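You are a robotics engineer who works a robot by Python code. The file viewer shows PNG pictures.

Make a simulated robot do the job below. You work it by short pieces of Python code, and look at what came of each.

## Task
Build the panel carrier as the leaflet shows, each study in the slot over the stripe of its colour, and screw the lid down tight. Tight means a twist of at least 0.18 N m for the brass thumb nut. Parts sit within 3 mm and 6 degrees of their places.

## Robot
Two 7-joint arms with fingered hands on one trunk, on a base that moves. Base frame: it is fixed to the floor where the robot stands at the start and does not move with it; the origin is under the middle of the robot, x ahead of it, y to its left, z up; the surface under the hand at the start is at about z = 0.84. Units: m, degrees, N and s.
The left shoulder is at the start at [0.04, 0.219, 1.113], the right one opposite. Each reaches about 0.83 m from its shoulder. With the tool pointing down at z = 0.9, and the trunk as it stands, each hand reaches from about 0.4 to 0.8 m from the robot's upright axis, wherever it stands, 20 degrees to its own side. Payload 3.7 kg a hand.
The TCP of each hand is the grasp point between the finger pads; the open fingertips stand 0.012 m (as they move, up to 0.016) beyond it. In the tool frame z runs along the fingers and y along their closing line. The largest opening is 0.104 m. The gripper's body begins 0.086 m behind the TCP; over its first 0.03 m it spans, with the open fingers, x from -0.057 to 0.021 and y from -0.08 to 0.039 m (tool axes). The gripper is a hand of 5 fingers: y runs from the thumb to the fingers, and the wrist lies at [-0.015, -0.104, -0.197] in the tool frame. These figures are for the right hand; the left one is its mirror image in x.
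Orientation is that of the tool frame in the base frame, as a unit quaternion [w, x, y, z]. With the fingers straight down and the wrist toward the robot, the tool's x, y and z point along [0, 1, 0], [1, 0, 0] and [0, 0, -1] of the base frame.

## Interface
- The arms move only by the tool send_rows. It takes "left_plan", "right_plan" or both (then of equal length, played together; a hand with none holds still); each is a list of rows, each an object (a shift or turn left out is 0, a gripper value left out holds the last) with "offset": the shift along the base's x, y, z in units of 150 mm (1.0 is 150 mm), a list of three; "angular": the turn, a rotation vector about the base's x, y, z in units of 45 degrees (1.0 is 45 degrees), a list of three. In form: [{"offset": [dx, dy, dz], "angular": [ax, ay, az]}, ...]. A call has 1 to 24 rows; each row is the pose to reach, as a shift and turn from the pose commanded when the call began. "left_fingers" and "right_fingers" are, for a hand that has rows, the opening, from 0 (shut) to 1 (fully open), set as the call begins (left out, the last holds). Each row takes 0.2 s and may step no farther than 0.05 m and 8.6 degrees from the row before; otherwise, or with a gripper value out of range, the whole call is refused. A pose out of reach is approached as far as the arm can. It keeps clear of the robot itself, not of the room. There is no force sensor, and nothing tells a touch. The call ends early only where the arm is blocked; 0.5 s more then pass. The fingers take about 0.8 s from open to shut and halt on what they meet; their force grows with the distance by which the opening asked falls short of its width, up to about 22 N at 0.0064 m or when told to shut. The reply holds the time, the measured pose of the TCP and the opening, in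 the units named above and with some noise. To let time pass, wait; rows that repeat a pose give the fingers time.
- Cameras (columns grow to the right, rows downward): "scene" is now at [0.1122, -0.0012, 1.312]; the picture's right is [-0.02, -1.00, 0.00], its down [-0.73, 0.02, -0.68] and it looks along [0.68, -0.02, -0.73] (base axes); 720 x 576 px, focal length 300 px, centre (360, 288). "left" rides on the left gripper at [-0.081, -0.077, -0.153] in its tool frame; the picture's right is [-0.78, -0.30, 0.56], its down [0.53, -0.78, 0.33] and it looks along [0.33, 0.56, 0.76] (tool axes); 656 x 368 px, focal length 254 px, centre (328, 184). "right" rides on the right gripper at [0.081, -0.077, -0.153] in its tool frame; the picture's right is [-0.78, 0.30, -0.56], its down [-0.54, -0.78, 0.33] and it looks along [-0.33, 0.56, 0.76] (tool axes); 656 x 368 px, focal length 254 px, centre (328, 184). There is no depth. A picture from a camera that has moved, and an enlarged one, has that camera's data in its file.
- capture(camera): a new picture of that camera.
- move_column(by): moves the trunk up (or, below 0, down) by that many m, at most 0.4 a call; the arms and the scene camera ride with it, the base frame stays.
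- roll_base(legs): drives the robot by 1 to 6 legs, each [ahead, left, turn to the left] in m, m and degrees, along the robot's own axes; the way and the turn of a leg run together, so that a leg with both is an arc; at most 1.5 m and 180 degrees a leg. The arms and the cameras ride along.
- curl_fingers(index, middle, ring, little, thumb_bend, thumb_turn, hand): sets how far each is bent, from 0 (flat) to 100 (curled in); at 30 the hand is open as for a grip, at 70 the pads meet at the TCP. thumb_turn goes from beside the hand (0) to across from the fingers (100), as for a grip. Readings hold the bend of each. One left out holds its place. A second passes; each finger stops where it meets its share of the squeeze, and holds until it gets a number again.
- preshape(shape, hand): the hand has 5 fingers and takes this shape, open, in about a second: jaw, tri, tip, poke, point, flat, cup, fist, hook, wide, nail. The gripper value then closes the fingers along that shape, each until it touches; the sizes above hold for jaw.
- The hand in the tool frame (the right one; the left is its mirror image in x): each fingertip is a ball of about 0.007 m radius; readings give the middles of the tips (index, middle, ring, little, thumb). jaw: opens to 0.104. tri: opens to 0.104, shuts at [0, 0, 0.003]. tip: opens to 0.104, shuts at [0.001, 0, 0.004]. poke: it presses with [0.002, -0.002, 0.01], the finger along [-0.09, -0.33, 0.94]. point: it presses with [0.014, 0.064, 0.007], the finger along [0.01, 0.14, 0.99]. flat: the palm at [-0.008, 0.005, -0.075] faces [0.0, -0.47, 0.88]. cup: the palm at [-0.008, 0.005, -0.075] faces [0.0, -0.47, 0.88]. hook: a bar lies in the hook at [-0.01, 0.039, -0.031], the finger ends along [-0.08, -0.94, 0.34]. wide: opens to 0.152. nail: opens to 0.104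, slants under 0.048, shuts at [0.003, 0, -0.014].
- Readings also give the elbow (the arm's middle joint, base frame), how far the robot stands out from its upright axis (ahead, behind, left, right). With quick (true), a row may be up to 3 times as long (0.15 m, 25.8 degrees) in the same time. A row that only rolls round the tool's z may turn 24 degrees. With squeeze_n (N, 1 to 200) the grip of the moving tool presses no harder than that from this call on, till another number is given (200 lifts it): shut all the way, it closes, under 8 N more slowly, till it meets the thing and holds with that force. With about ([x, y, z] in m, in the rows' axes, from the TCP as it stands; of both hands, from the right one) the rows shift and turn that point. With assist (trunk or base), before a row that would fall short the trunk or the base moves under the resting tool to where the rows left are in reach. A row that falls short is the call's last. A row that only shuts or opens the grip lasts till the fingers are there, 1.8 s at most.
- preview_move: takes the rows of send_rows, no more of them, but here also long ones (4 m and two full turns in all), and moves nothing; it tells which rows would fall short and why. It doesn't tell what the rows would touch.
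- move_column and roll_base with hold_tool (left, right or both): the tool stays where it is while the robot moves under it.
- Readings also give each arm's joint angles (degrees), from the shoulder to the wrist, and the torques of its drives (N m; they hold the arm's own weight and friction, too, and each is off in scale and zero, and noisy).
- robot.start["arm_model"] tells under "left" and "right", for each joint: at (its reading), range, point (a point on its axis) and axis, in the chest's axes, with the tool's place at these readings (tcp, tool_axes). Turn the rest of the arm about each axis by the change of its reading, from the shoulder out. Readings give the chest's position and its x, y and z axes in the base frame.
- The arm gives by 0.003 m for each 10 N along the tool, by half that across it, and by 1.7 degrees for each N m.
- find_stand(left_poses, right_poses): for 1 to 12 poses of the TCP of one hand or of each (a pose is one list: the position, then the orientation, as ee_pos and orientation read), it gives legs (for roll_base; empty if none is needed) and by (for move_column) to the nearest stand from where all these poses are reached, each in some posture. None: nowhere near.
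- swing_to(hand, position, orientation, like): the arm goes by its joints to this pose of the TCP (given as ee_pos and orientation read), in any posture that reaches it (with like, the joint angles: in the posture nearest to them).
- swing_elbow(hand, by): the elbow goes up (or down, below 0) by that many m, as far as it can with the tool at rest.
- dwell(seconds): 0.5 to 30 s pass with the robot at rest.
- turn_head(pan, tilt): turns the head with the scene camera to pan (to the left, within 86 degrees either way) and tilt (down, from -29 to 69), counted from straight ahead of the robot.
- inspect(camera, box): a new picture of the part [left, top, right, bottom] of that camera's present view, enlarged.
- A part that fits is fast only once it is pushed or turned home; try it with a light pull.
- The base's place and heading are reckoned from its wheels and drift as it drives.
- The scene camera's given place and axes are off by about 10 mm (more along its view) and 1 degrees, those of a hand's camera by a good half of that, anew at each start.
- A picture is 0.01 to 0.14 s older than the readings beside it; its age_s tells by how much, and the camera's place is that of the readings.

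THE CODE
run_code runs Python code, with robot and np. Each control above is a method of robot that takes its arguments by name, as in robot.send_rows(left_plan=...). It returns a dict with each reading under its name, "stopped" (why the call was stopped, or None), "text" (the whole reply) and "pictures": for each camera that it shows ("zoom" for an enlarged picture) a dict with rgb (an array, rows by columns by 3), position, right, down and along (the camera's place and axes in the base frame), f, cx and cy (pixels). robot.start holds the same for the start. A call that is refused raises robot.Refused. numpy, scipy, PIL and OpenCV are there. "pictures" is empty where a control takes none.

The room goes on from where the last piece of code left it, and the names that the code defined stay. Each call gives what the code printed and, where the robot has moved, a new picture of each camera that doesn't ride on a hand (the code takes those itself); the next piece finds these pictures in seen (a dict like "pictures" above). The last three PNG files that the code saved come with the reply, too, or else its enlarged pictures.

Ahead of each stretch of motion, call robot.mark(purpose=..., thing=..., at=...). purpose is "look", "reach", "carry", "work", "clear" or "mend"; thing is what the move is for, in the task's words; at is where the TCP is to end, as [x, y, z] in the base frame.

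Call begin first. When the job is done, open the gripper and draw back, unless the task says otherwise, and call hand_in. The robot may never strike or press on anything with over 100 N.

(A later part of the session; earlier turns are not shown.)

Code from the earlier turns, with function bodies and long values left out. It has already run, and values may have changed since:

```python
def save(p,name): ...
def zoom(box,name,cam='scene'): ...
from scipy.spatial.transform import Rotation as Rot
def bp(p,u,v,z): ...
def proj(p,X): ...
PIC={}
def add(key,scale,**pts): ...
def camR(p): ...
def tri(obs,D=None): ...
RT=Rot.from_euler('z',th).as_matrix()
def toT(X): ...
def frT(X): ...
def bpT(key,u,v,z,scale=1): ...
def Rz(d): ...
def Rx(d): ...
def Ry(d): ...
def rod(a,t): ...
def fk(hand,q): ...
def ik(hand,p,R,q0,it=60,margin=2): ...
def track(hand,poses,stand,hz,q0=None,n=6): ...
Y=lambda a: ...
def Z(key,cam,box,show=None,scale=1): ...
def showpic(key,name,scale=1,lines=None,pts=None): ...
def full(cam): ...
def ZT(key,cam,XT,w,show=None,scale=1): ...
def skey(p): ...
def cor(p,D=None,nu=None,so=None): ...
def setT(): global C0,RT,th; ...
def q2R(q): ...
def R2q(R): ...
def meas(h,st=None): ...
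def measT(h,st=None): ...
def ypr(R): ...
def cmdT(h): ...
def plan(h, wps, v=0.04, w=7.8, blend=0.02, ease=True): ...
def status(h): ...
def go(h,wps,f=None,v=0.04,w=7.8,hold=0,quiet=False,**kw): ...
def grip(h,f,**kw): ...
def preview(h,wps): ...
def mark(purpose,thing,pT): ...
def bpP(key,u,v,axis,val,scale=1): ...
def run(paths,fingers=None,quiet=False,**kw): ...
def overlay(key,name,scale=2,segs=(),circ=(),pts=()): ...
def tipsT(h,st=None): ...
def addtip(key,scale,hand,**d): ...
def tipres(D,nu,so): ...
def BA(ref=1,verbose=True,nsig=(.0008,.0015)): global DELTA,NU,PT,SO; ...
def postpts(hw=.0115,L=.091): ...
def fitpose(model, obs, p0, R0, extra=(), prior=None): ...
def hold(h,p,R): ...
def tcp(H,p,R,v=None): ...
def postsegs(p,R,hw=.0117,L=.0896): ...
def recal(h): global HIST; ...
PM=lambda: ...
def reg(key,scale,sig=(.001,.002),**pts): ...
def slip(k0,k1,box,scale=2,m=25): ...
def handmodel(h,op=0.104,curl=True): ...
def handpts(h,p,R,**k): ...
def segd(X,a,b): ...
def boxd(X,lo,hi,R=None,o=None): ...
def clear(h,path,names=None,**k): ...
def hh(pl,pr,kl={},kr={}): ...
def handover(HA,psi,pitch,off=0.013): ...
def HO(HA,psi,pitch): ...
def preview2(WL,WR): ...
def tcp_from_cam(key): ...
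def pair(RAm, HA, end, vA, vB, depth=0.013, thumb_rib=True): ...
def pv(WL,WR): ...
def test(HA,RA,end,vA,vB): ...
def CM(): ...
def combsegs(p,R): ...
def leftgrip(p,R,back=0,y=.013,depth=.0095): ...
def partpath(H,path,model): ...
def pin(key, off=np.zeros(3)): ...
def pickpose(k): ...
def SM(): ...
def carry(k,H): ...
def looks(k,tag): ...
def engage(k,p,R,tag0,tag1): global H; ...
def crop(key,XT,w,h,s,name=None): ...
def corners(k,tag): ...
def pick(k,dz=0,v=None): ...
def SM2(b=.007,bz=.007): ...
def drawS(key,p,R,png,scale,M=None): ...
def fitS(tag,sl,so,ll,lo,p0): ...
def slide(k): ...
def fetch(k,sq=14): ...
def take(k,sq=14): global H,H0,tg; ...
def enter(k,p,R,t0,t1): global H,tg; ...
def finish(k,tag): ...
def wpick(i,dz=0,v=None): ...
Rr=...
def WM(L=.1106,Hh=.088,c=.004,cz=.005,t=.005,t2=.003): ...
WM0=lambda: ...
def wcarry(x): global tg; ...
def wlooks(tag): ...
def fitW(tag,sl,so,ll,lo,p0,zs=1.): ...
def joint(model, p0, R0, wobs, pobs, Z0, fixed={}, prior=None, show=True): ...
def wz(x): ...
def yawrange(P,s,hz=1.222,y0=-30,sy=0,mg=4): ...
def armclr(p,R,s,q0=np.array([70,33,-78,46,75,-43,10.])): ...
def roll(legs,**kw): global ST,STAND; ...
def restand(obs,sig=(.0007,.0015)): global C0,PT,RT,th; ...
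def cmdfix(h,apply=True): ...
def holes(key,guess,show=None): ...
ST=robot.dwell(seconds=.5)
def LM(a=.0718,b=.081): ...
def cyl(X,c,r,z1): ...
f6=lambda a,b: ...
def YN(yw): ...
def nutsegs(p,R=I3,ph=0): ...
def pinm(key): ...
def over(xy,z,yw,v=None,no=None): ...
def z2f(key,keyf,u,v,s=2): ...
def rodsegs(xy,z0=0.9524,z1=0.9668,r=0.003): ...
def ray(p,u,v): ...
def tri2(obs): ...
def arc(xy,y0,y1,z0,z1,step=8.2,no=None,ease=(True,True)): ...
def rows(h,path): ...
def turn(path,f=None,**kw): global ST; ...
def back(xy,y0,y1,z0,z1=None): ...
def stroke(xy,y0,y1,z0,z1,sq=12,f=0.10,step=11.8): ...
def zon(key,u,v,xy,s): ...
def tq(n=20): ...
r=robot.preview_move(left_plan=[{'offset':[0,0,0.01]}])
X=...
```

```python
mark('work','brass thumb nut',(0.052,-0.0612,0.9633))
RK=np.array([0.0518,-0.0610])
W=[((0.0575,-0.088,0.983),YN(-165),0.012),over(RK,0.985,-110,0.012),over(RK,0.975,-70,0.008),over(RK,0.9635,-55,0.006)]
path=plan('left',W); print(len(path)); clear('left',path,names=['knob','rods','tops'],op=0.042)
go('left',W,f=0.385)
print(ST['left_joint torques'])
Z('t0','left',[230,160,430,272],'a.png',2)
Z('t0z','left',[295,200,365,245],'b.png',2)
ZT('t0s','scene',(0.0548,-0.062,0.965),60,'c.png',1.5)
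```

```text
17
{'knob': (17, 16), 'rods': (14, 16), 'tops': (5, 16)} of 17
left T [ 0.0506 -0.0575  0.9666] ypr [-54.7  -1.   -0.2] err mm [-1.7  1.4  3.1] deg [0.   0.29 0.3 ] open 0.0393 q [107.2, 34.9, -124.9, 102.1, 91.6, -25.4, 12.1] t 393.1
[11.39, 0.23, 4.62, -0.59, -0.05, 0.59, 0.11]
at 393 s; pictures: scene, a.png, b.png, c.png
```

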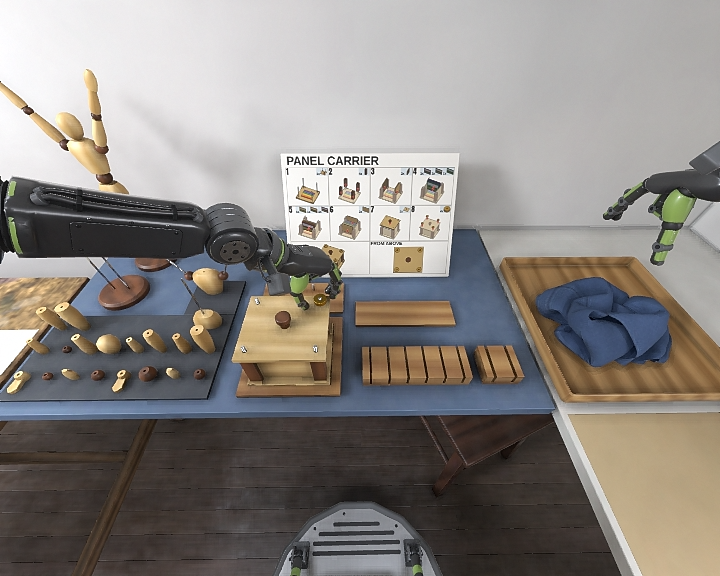

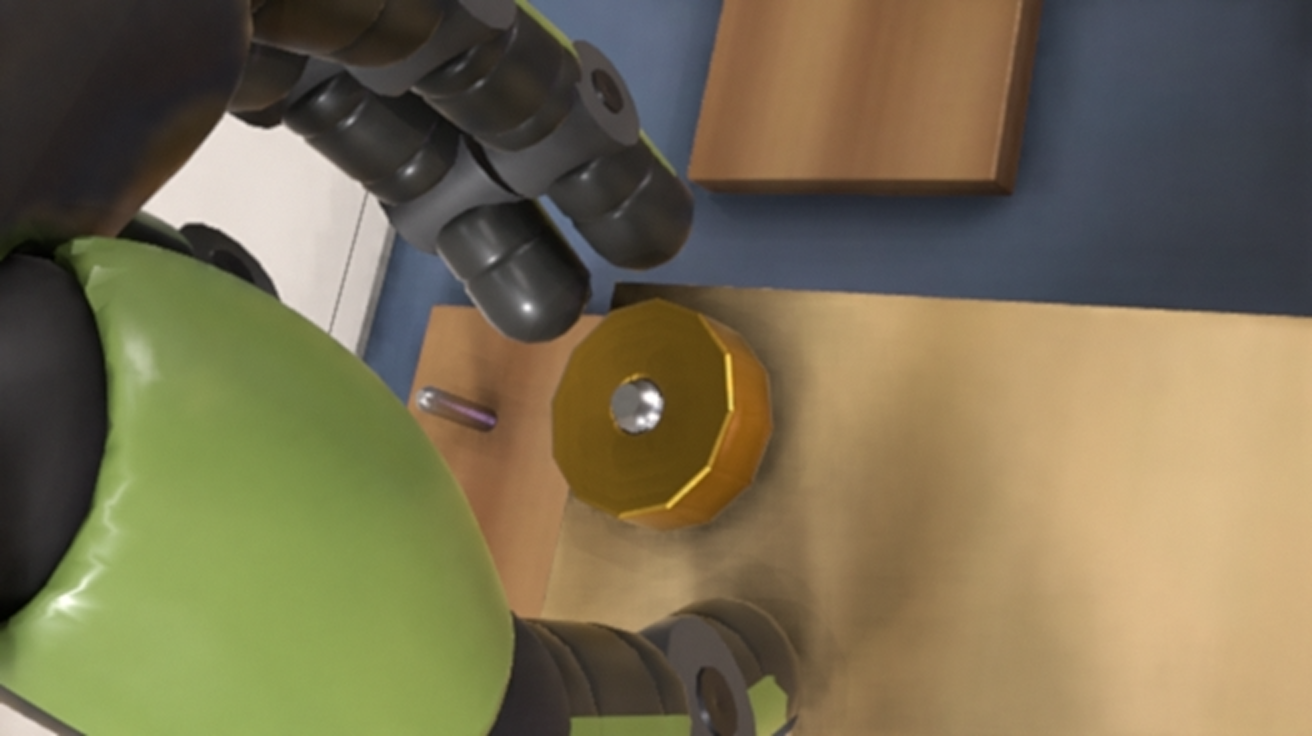

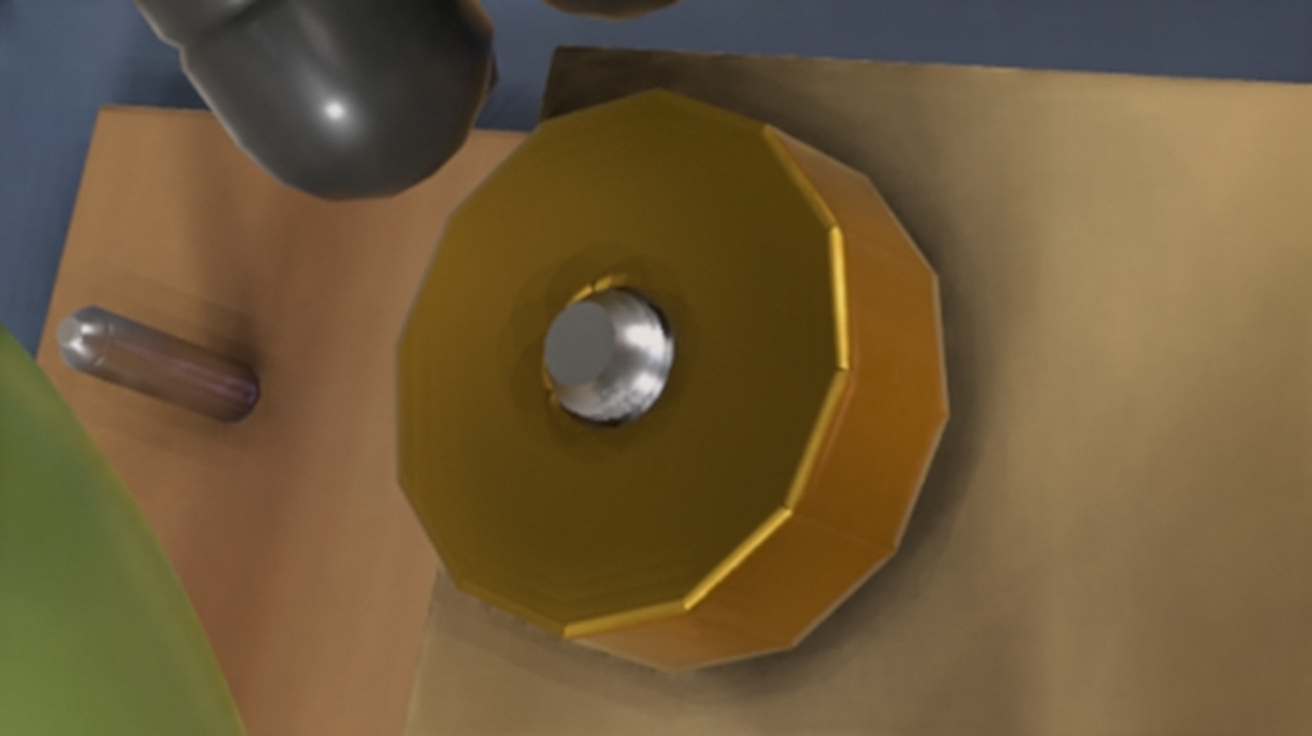

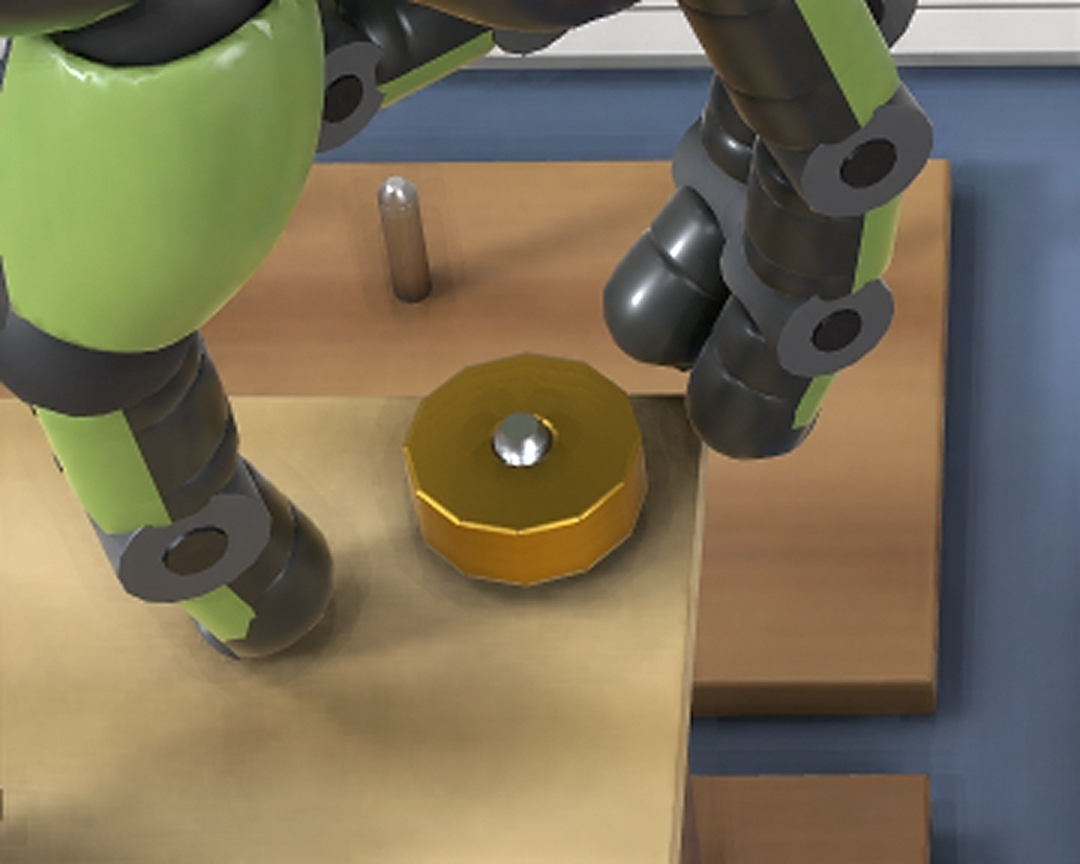

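```python
def phase(key,s,cen,verts,z=0.9638):
    c=bpT(key,*cen,z,s); a=[]
    for v in verts:
        d=bpT(key,*v,z,s)-c; a.append(np.degrees(np.arctan2(d[1],d[0])))
    a=np.array(a); m=np.degrees(np.angle(np.exp(1j*np.radians(a*12)).mean()))/12
    return round(m%30,1),np.round(a%30,1)
print(phase('t0z',2,(610,357),[(768,126),(838,228),(845,369),(790,511),(687,607),(566,633),(659,88),(397,347),(398,482)]))
print(phase('x1z',2,(618,383),[(651,113),(770,143),(858,240),(876,379),(822,522),(707,626),(526,156),(427,252),(371,385)]))
w=over(RK,0.9650,-55)
turn([(frT(w[0]),RT@w[1])]*4,f=0.0,squeeze_n=200)
print(ST['left_joint torques'],ST['left_fingertips'],ST['left_bend'])
Z('t1','left',[230,160,430,272],'a.png',2)
Z('t1z','left',[295,200,365,245],'b.png',2)
ZT('t1s','scene',(0.0548,-0.062,0.965),60,'c.png',1.5)
```

```text
(np.float64(2.6), array([1.6, 1.9, 2.6, 2.7, 3.4, 3.6, 2. , 2.8, 3. ]))
(np.float64(3.1), array([3.8, 4.3, 3.2, 3.2, 2.8, 1.6, 3.4, 2.7, 2.8]))
left T [ 0.0498 -0.0567  0.9674] ypr [-54.7  -1.1  -0.4] err mm [-2.5  2.3  2.4] deg [-0.13  0.38  0.3 ] open 0.0179 q [107.3, 35.1, -124.8, 102.4, 91.7, -25.7, 12.1] t 394.4
[12.17, -0.07, 5.21, -1.31, -0.03, 0.7, -0.01] [[-0.0092, 0.02, 0.004], [0.0074, 0.0205, 0.0035], [0.0252, -0.0064, -0.0558], [0.0357, -0.0089, -0.0617], [0.0005, -0.0151, 0.0032]] [59.0, 59.0, 95.0, 96.0, 66.0, 100.0]
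at 394 s; pictures: scene, a.png, b.png, c.png
```

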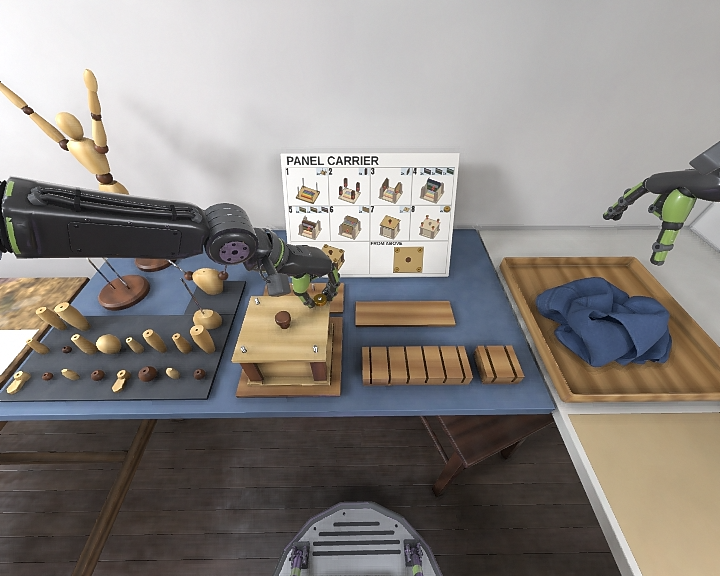

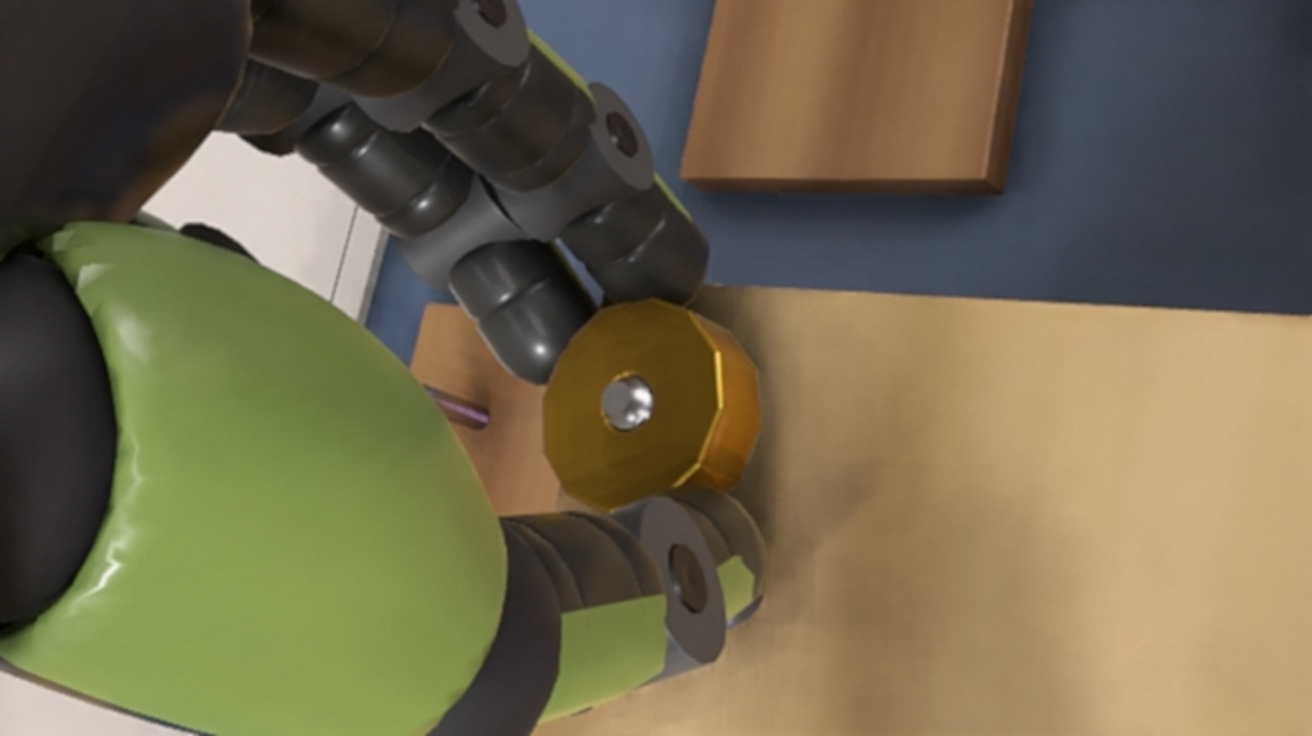

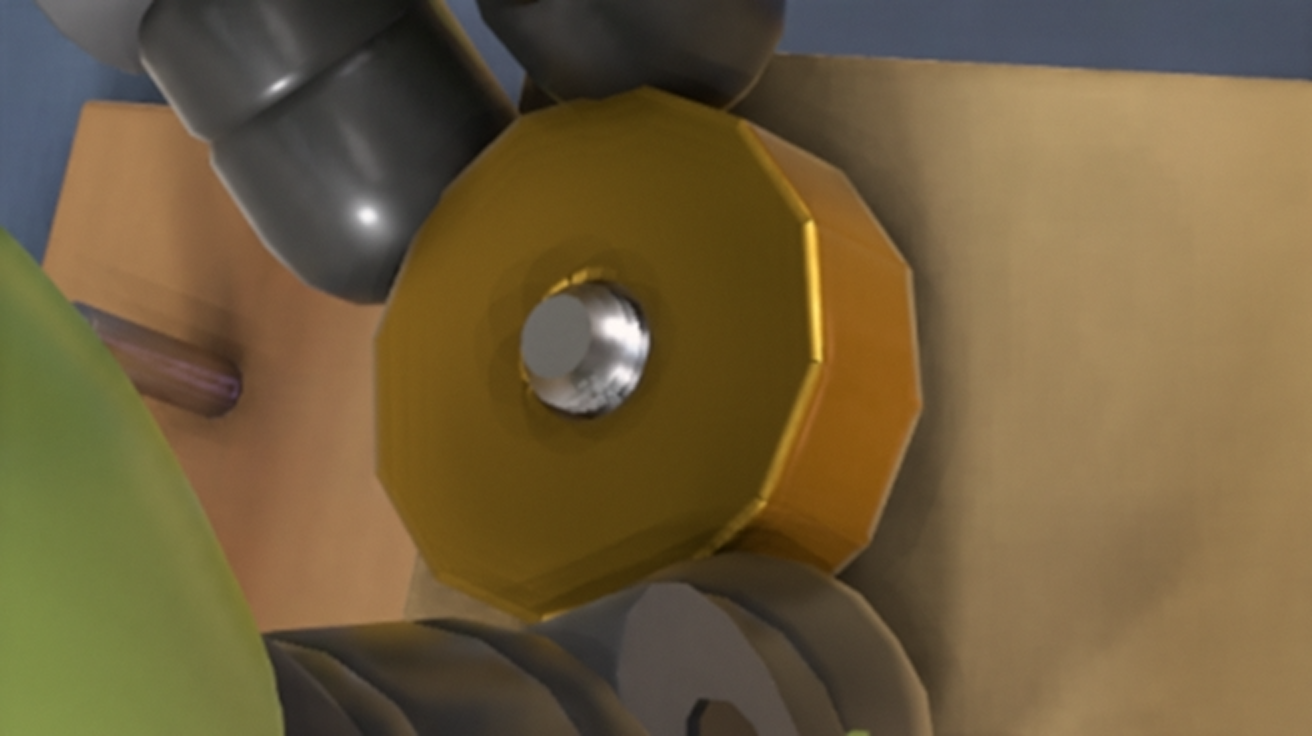

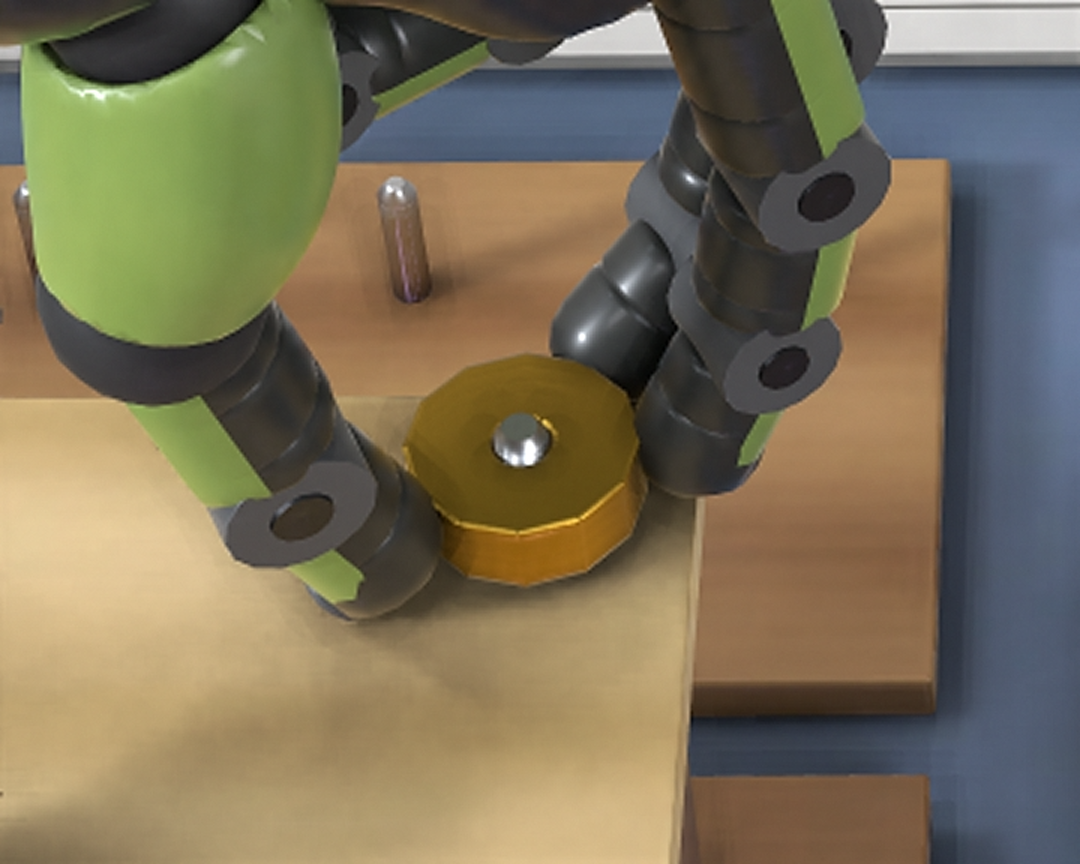

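```python
def rd(n=1):
    global ST
    T=[]
    for i in range(n):
        ST=robot.dwell(seconds=0.5); T.append(ST['left_joint torques']); status('left')
    print(np.array(T),ST['left_fingertips'][:2],ST['left_fingertips'][4],ST['left_bend'])
    return np.mean(T,0)
T0=rd(2)
Z('t2z','left',[295,200,365,245],'b.png',2)
```

```text
left T [ 0.0495 -0.0573  0.9653] ypr [-54.9  -1.   -0.3] err mm [-2.7  1.6  0.3] deg [-0.01  0.4   0.14] open 0.0181 q [107.2, 35.1, -124.9, 102.4, 91.6, -25.5, 12.2] t 394.9
left T [ 0.0496 -0.0575  0.9653] ypr [-54.9  -1.   -0.3] err mm [-2.6  1.5  0.3] deg [-0.01  0.4   0.14] open 0.0181 q [107.2, 35.1, -124.9, 102.4, 91.4, -25.5, 12.4] t 395.4
[[12.44  0.58  5.94 -1.54 -0.27  1.07  0.09]
 [12.95  0.2   6.17 -1.31 -0.32  1.34  0.1 ]] [[-0.0088, 0.0178, 0.0038], [0.0087, 0.0176, 0.0031]] [-0.001, -0.0127, 0.0029] [61.0, 62.0, 100.0, 100.0, 65.0, 100.0]
at 395 s; pictures: scene, b.png
```

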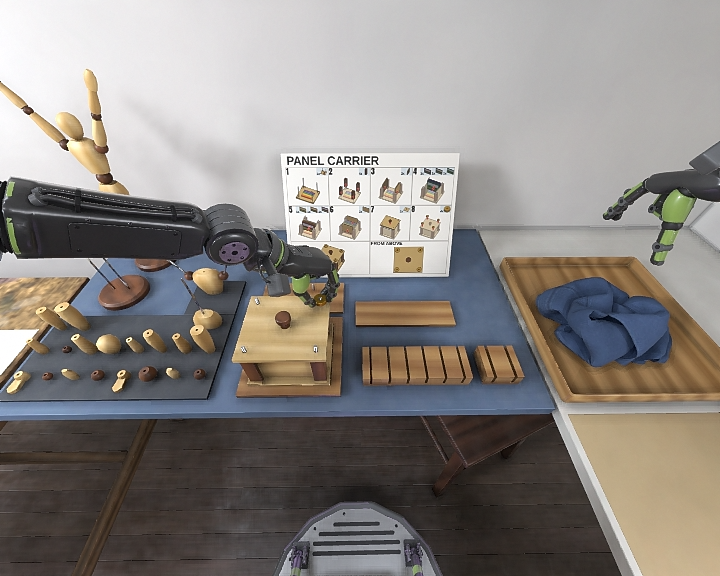

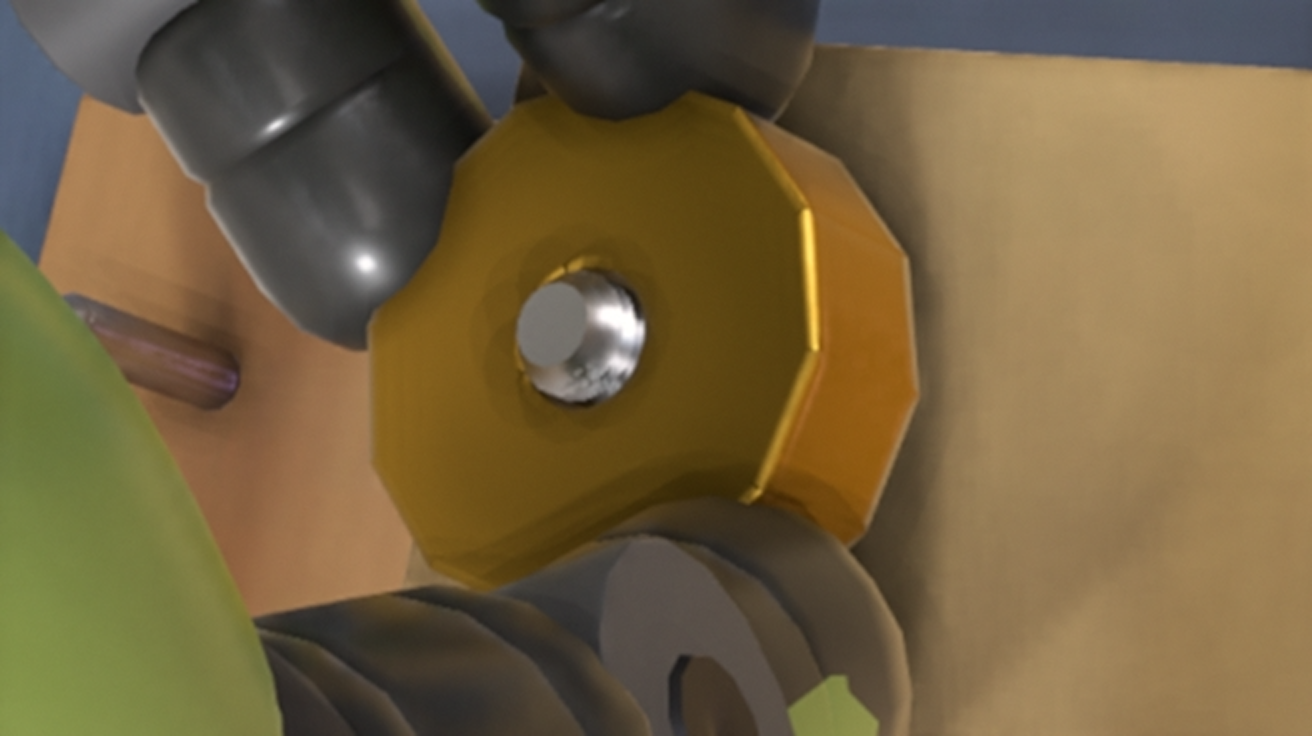

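```python
no2=np.array([-0.0003,0.0033,0.0013])
turn(arc(RK,-55,-75,0.9650,0.9648,step=4,no=no2))
print(ST['left_joint torques'],ST['left_fingertips'],ST['left_bend'])
Z('t3z','left',[295,200,365,245],'b.png',2)
ZT('t3s','scene',(0.0548,-0.062,0.965),60,'c.png',1.5)
```

```text
left T [ 0.0508 -0.0577  0.9636] ypr [-74.4  -1.5  -0.3] err mm [-0.4 -0.  -1.2] deg [-0.33  0.21  0.58] open 0.018 q [96.6, 37.4, -110.9, 93.5, 115.0, -37.9, -32.4] t 397.0
[12.35, 0.76, 5.49, 0.77, 0.55, 0.11, 0.06] [[-0.0083, 0.0185, 0.0041], [0.0092, 0.0177, 0.004], [0.025, -0.0039, -0.0651], [0.0369, -0.0046, -0.0716], [-0.0038, -0.0118, 0.002]] [60.0, 62.0, 100.0, 100.0, 65.0, 100.0]
at 397 s; pictures: scene, b.png, c.png
```

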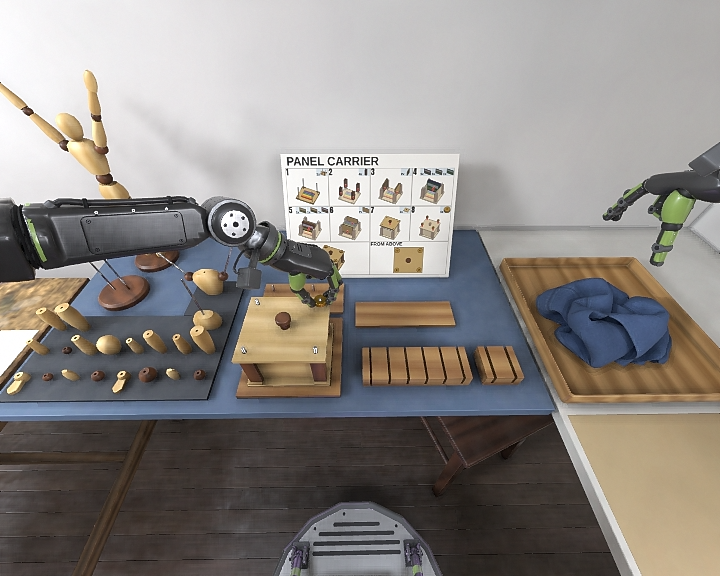

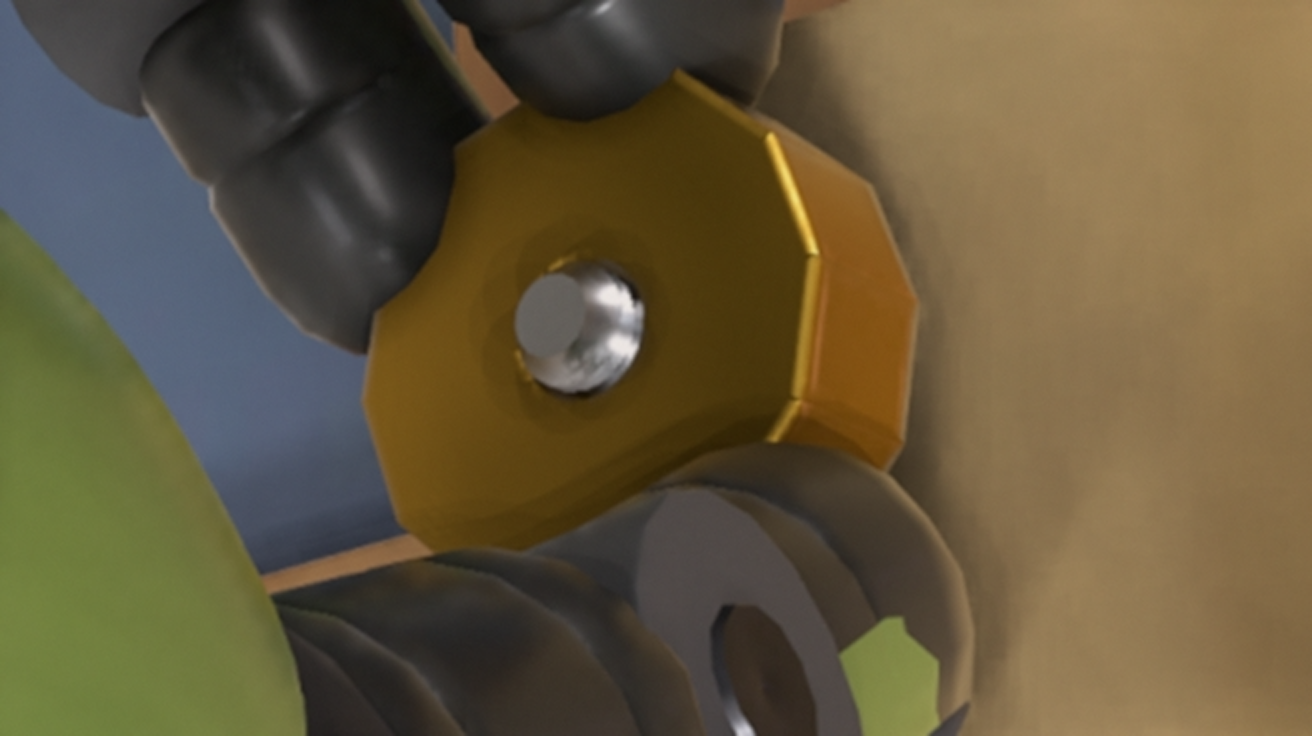

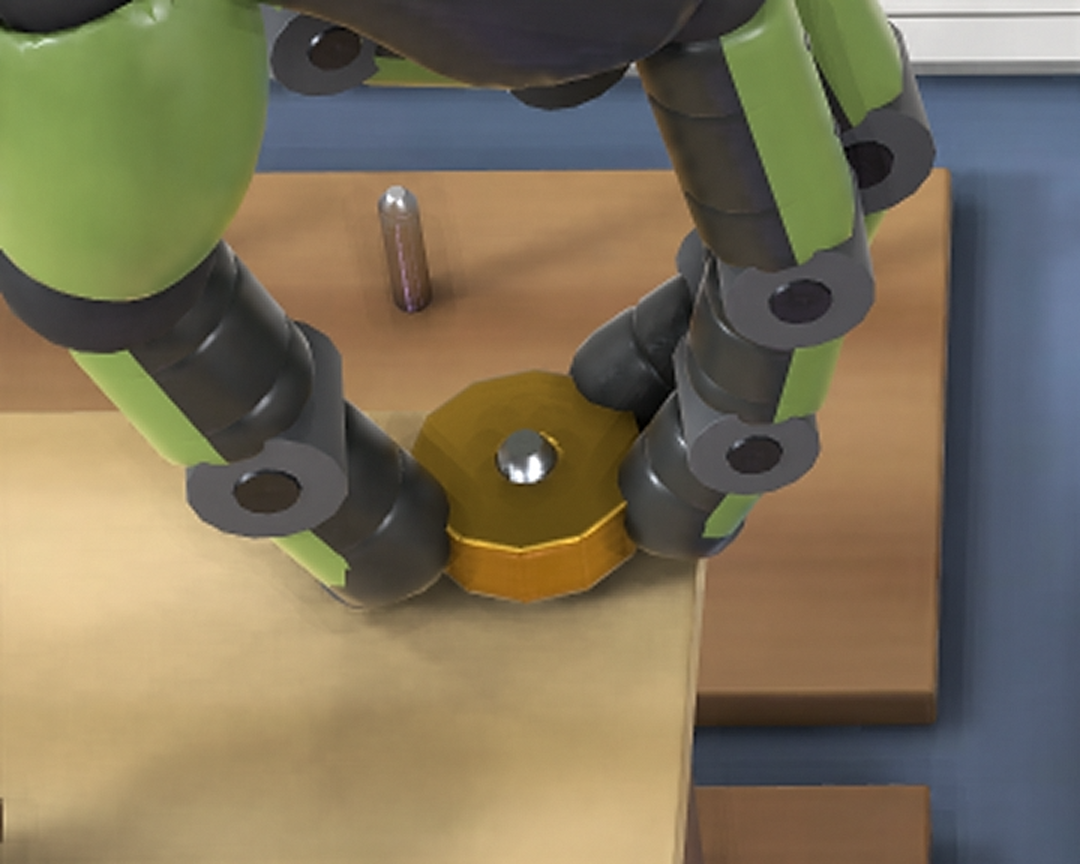

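```python
turn(arc(RK,-75,-87,0.9648,0.9648,step=4,no=no2))
print(ST['left_joint torques'],ST['left_fingertips'],ST['left_bend'])
Z('t4f','left',[0,0,656,368],'a.png',2)
Z('t4z','left',[295,200,365,245],'b.png',2)
ZT('t4s','scene',(0.0548,-0.062,0.965),60,'c.png',1.5)
```

```text
left T [ 0.0505 -0.0579  0.9636] ypr [-86.2  -1.6  -0.4] err mm [-1.4 -0.3 -1.2] deg [-0.38  0.36  0.81] open 0.0179 q [91.7, 36.1, -104.1, 87.2, 121.5, -47.9, -49.7] t 398.0
[12.3, 0.54, 5.84, 0.33, 0.74, -0.34, -0.02] [[-0.0083, 0.0185, 0.0041], [0.0092, 0.0177, 0.004], [0.025, -0.0039, -0.0651], [0.0369, -0.0046, -0.0716], [-0.0046, -0.0126, 0.0037]] [61.0, 62.0, 100.0, 100.0, 66.0, 100.0]
at 398 s; pictures: scene, a.png, b.png, c.png
```

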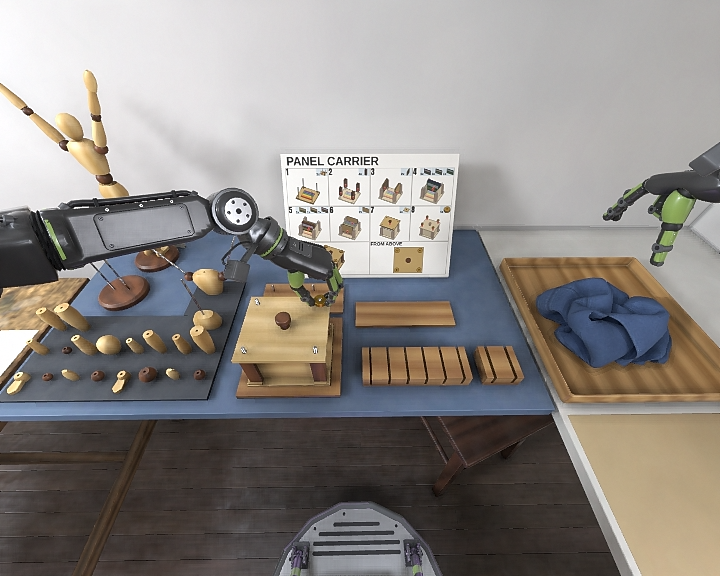

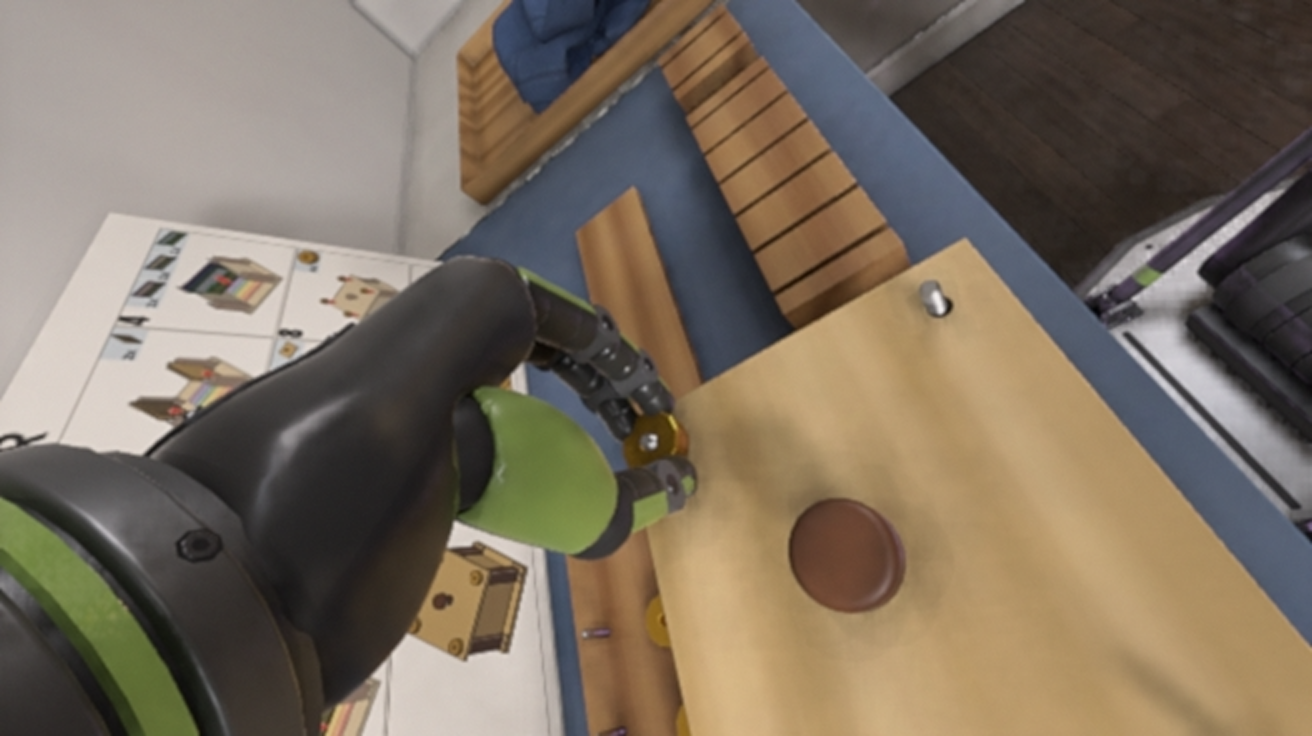

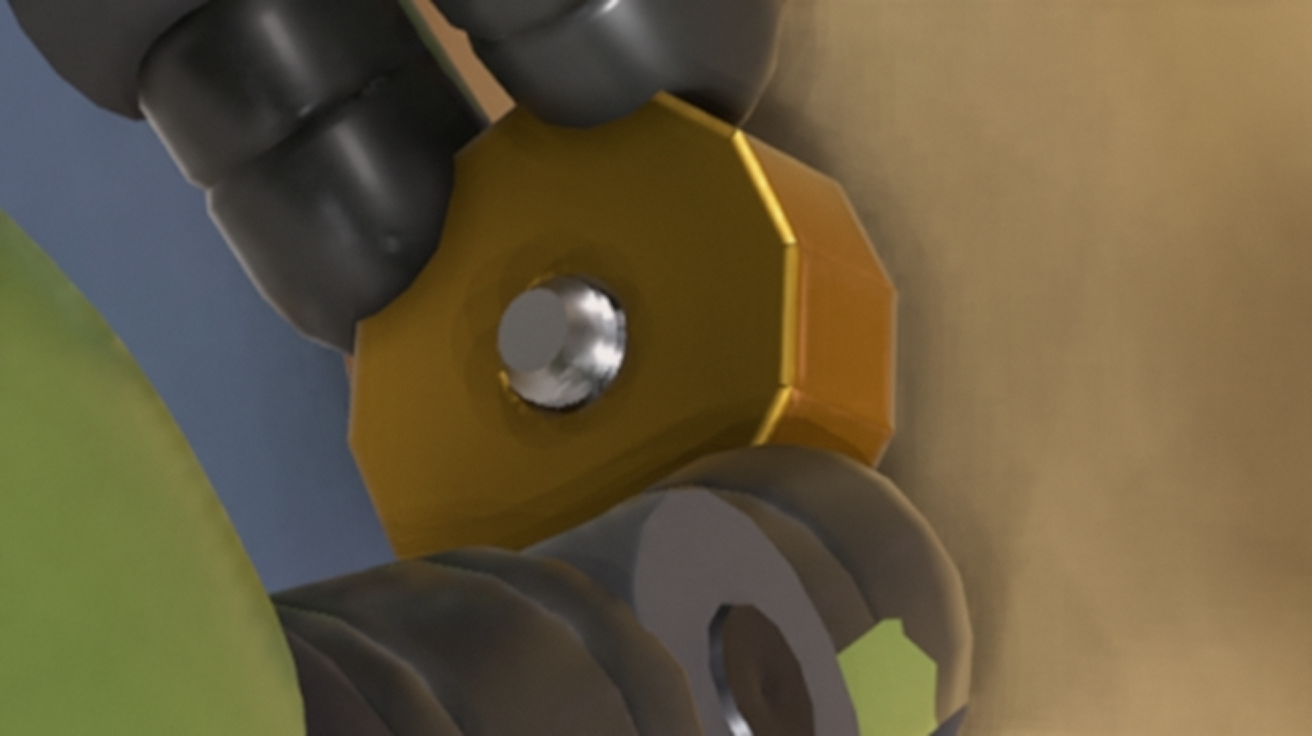

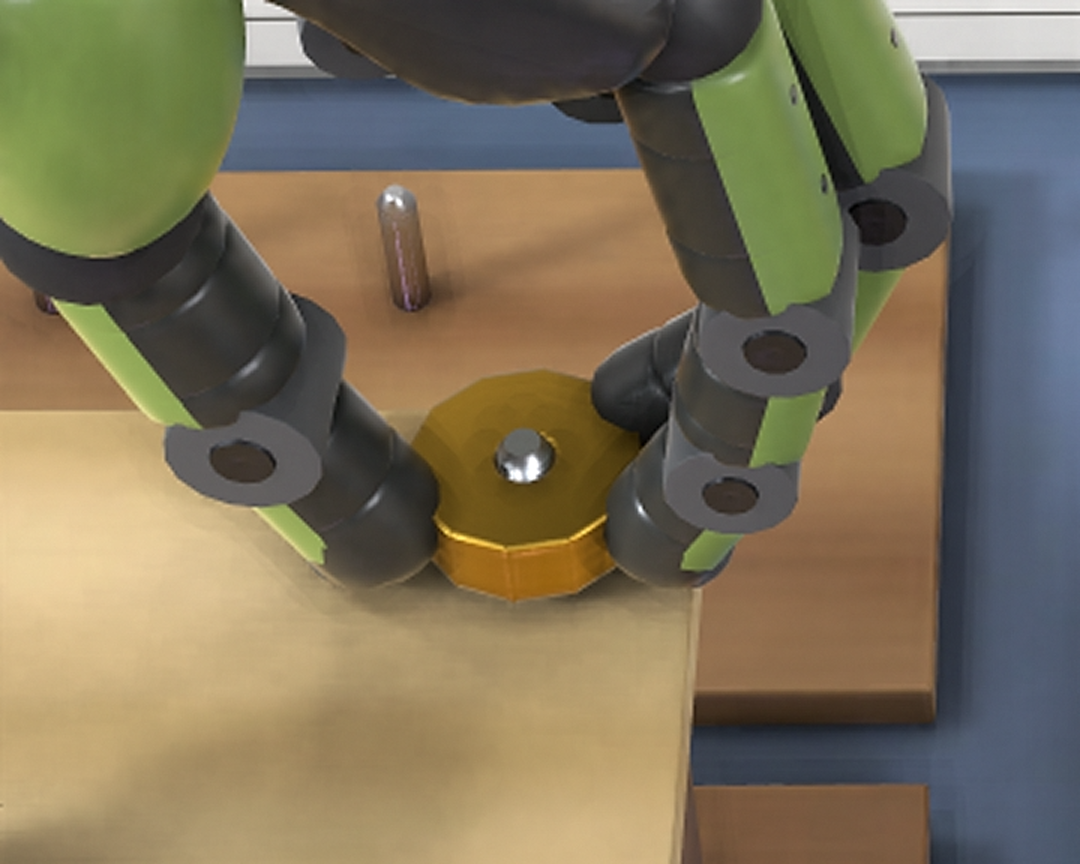

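```python
turn(arc(RK,-87,-95,0.9648,0.9648,step=4,no=no2))
print(ST['left_joint torques'],ST['left_fingertips'],ST['left_bend'])
Z('t5f','left',[0,0,656,368],'a.png',2)
Z('t5z','left',[295,200,365,245],'b.png',2)
ZT('t5s','scene',(0.0548,-0.062,0.965),60,'c.png',1.5)
```

```text
left T [ 0.0503 -0.0581  0.9637] ypr [-94.   -1.7  -0.6] err mm [-2.1 -0.4 -1.1] deg [-0.41  0.66  0.95] open 0.0171 q [89.4, 33.9, -100.8, 82.1, 124.6, -55.2, -59.5] t 398.8
[12.76, 0.55, 5.39, -0.18, 0.27, 0.3, -0.17] [[-0.008, 0.0186, 0.0041], [0.0092, 0.0177, 0.004], [0.025, -0.0039, -0.0651], [0.0369, -0.0046, -0.0716], [-0.0032, -0.0132, 0.0034]] [61.0, 62.0, 100.0, 100.0, 66.0, 100.0]
at 399 s; pictures: scene, a.png, b.png, c.png
```

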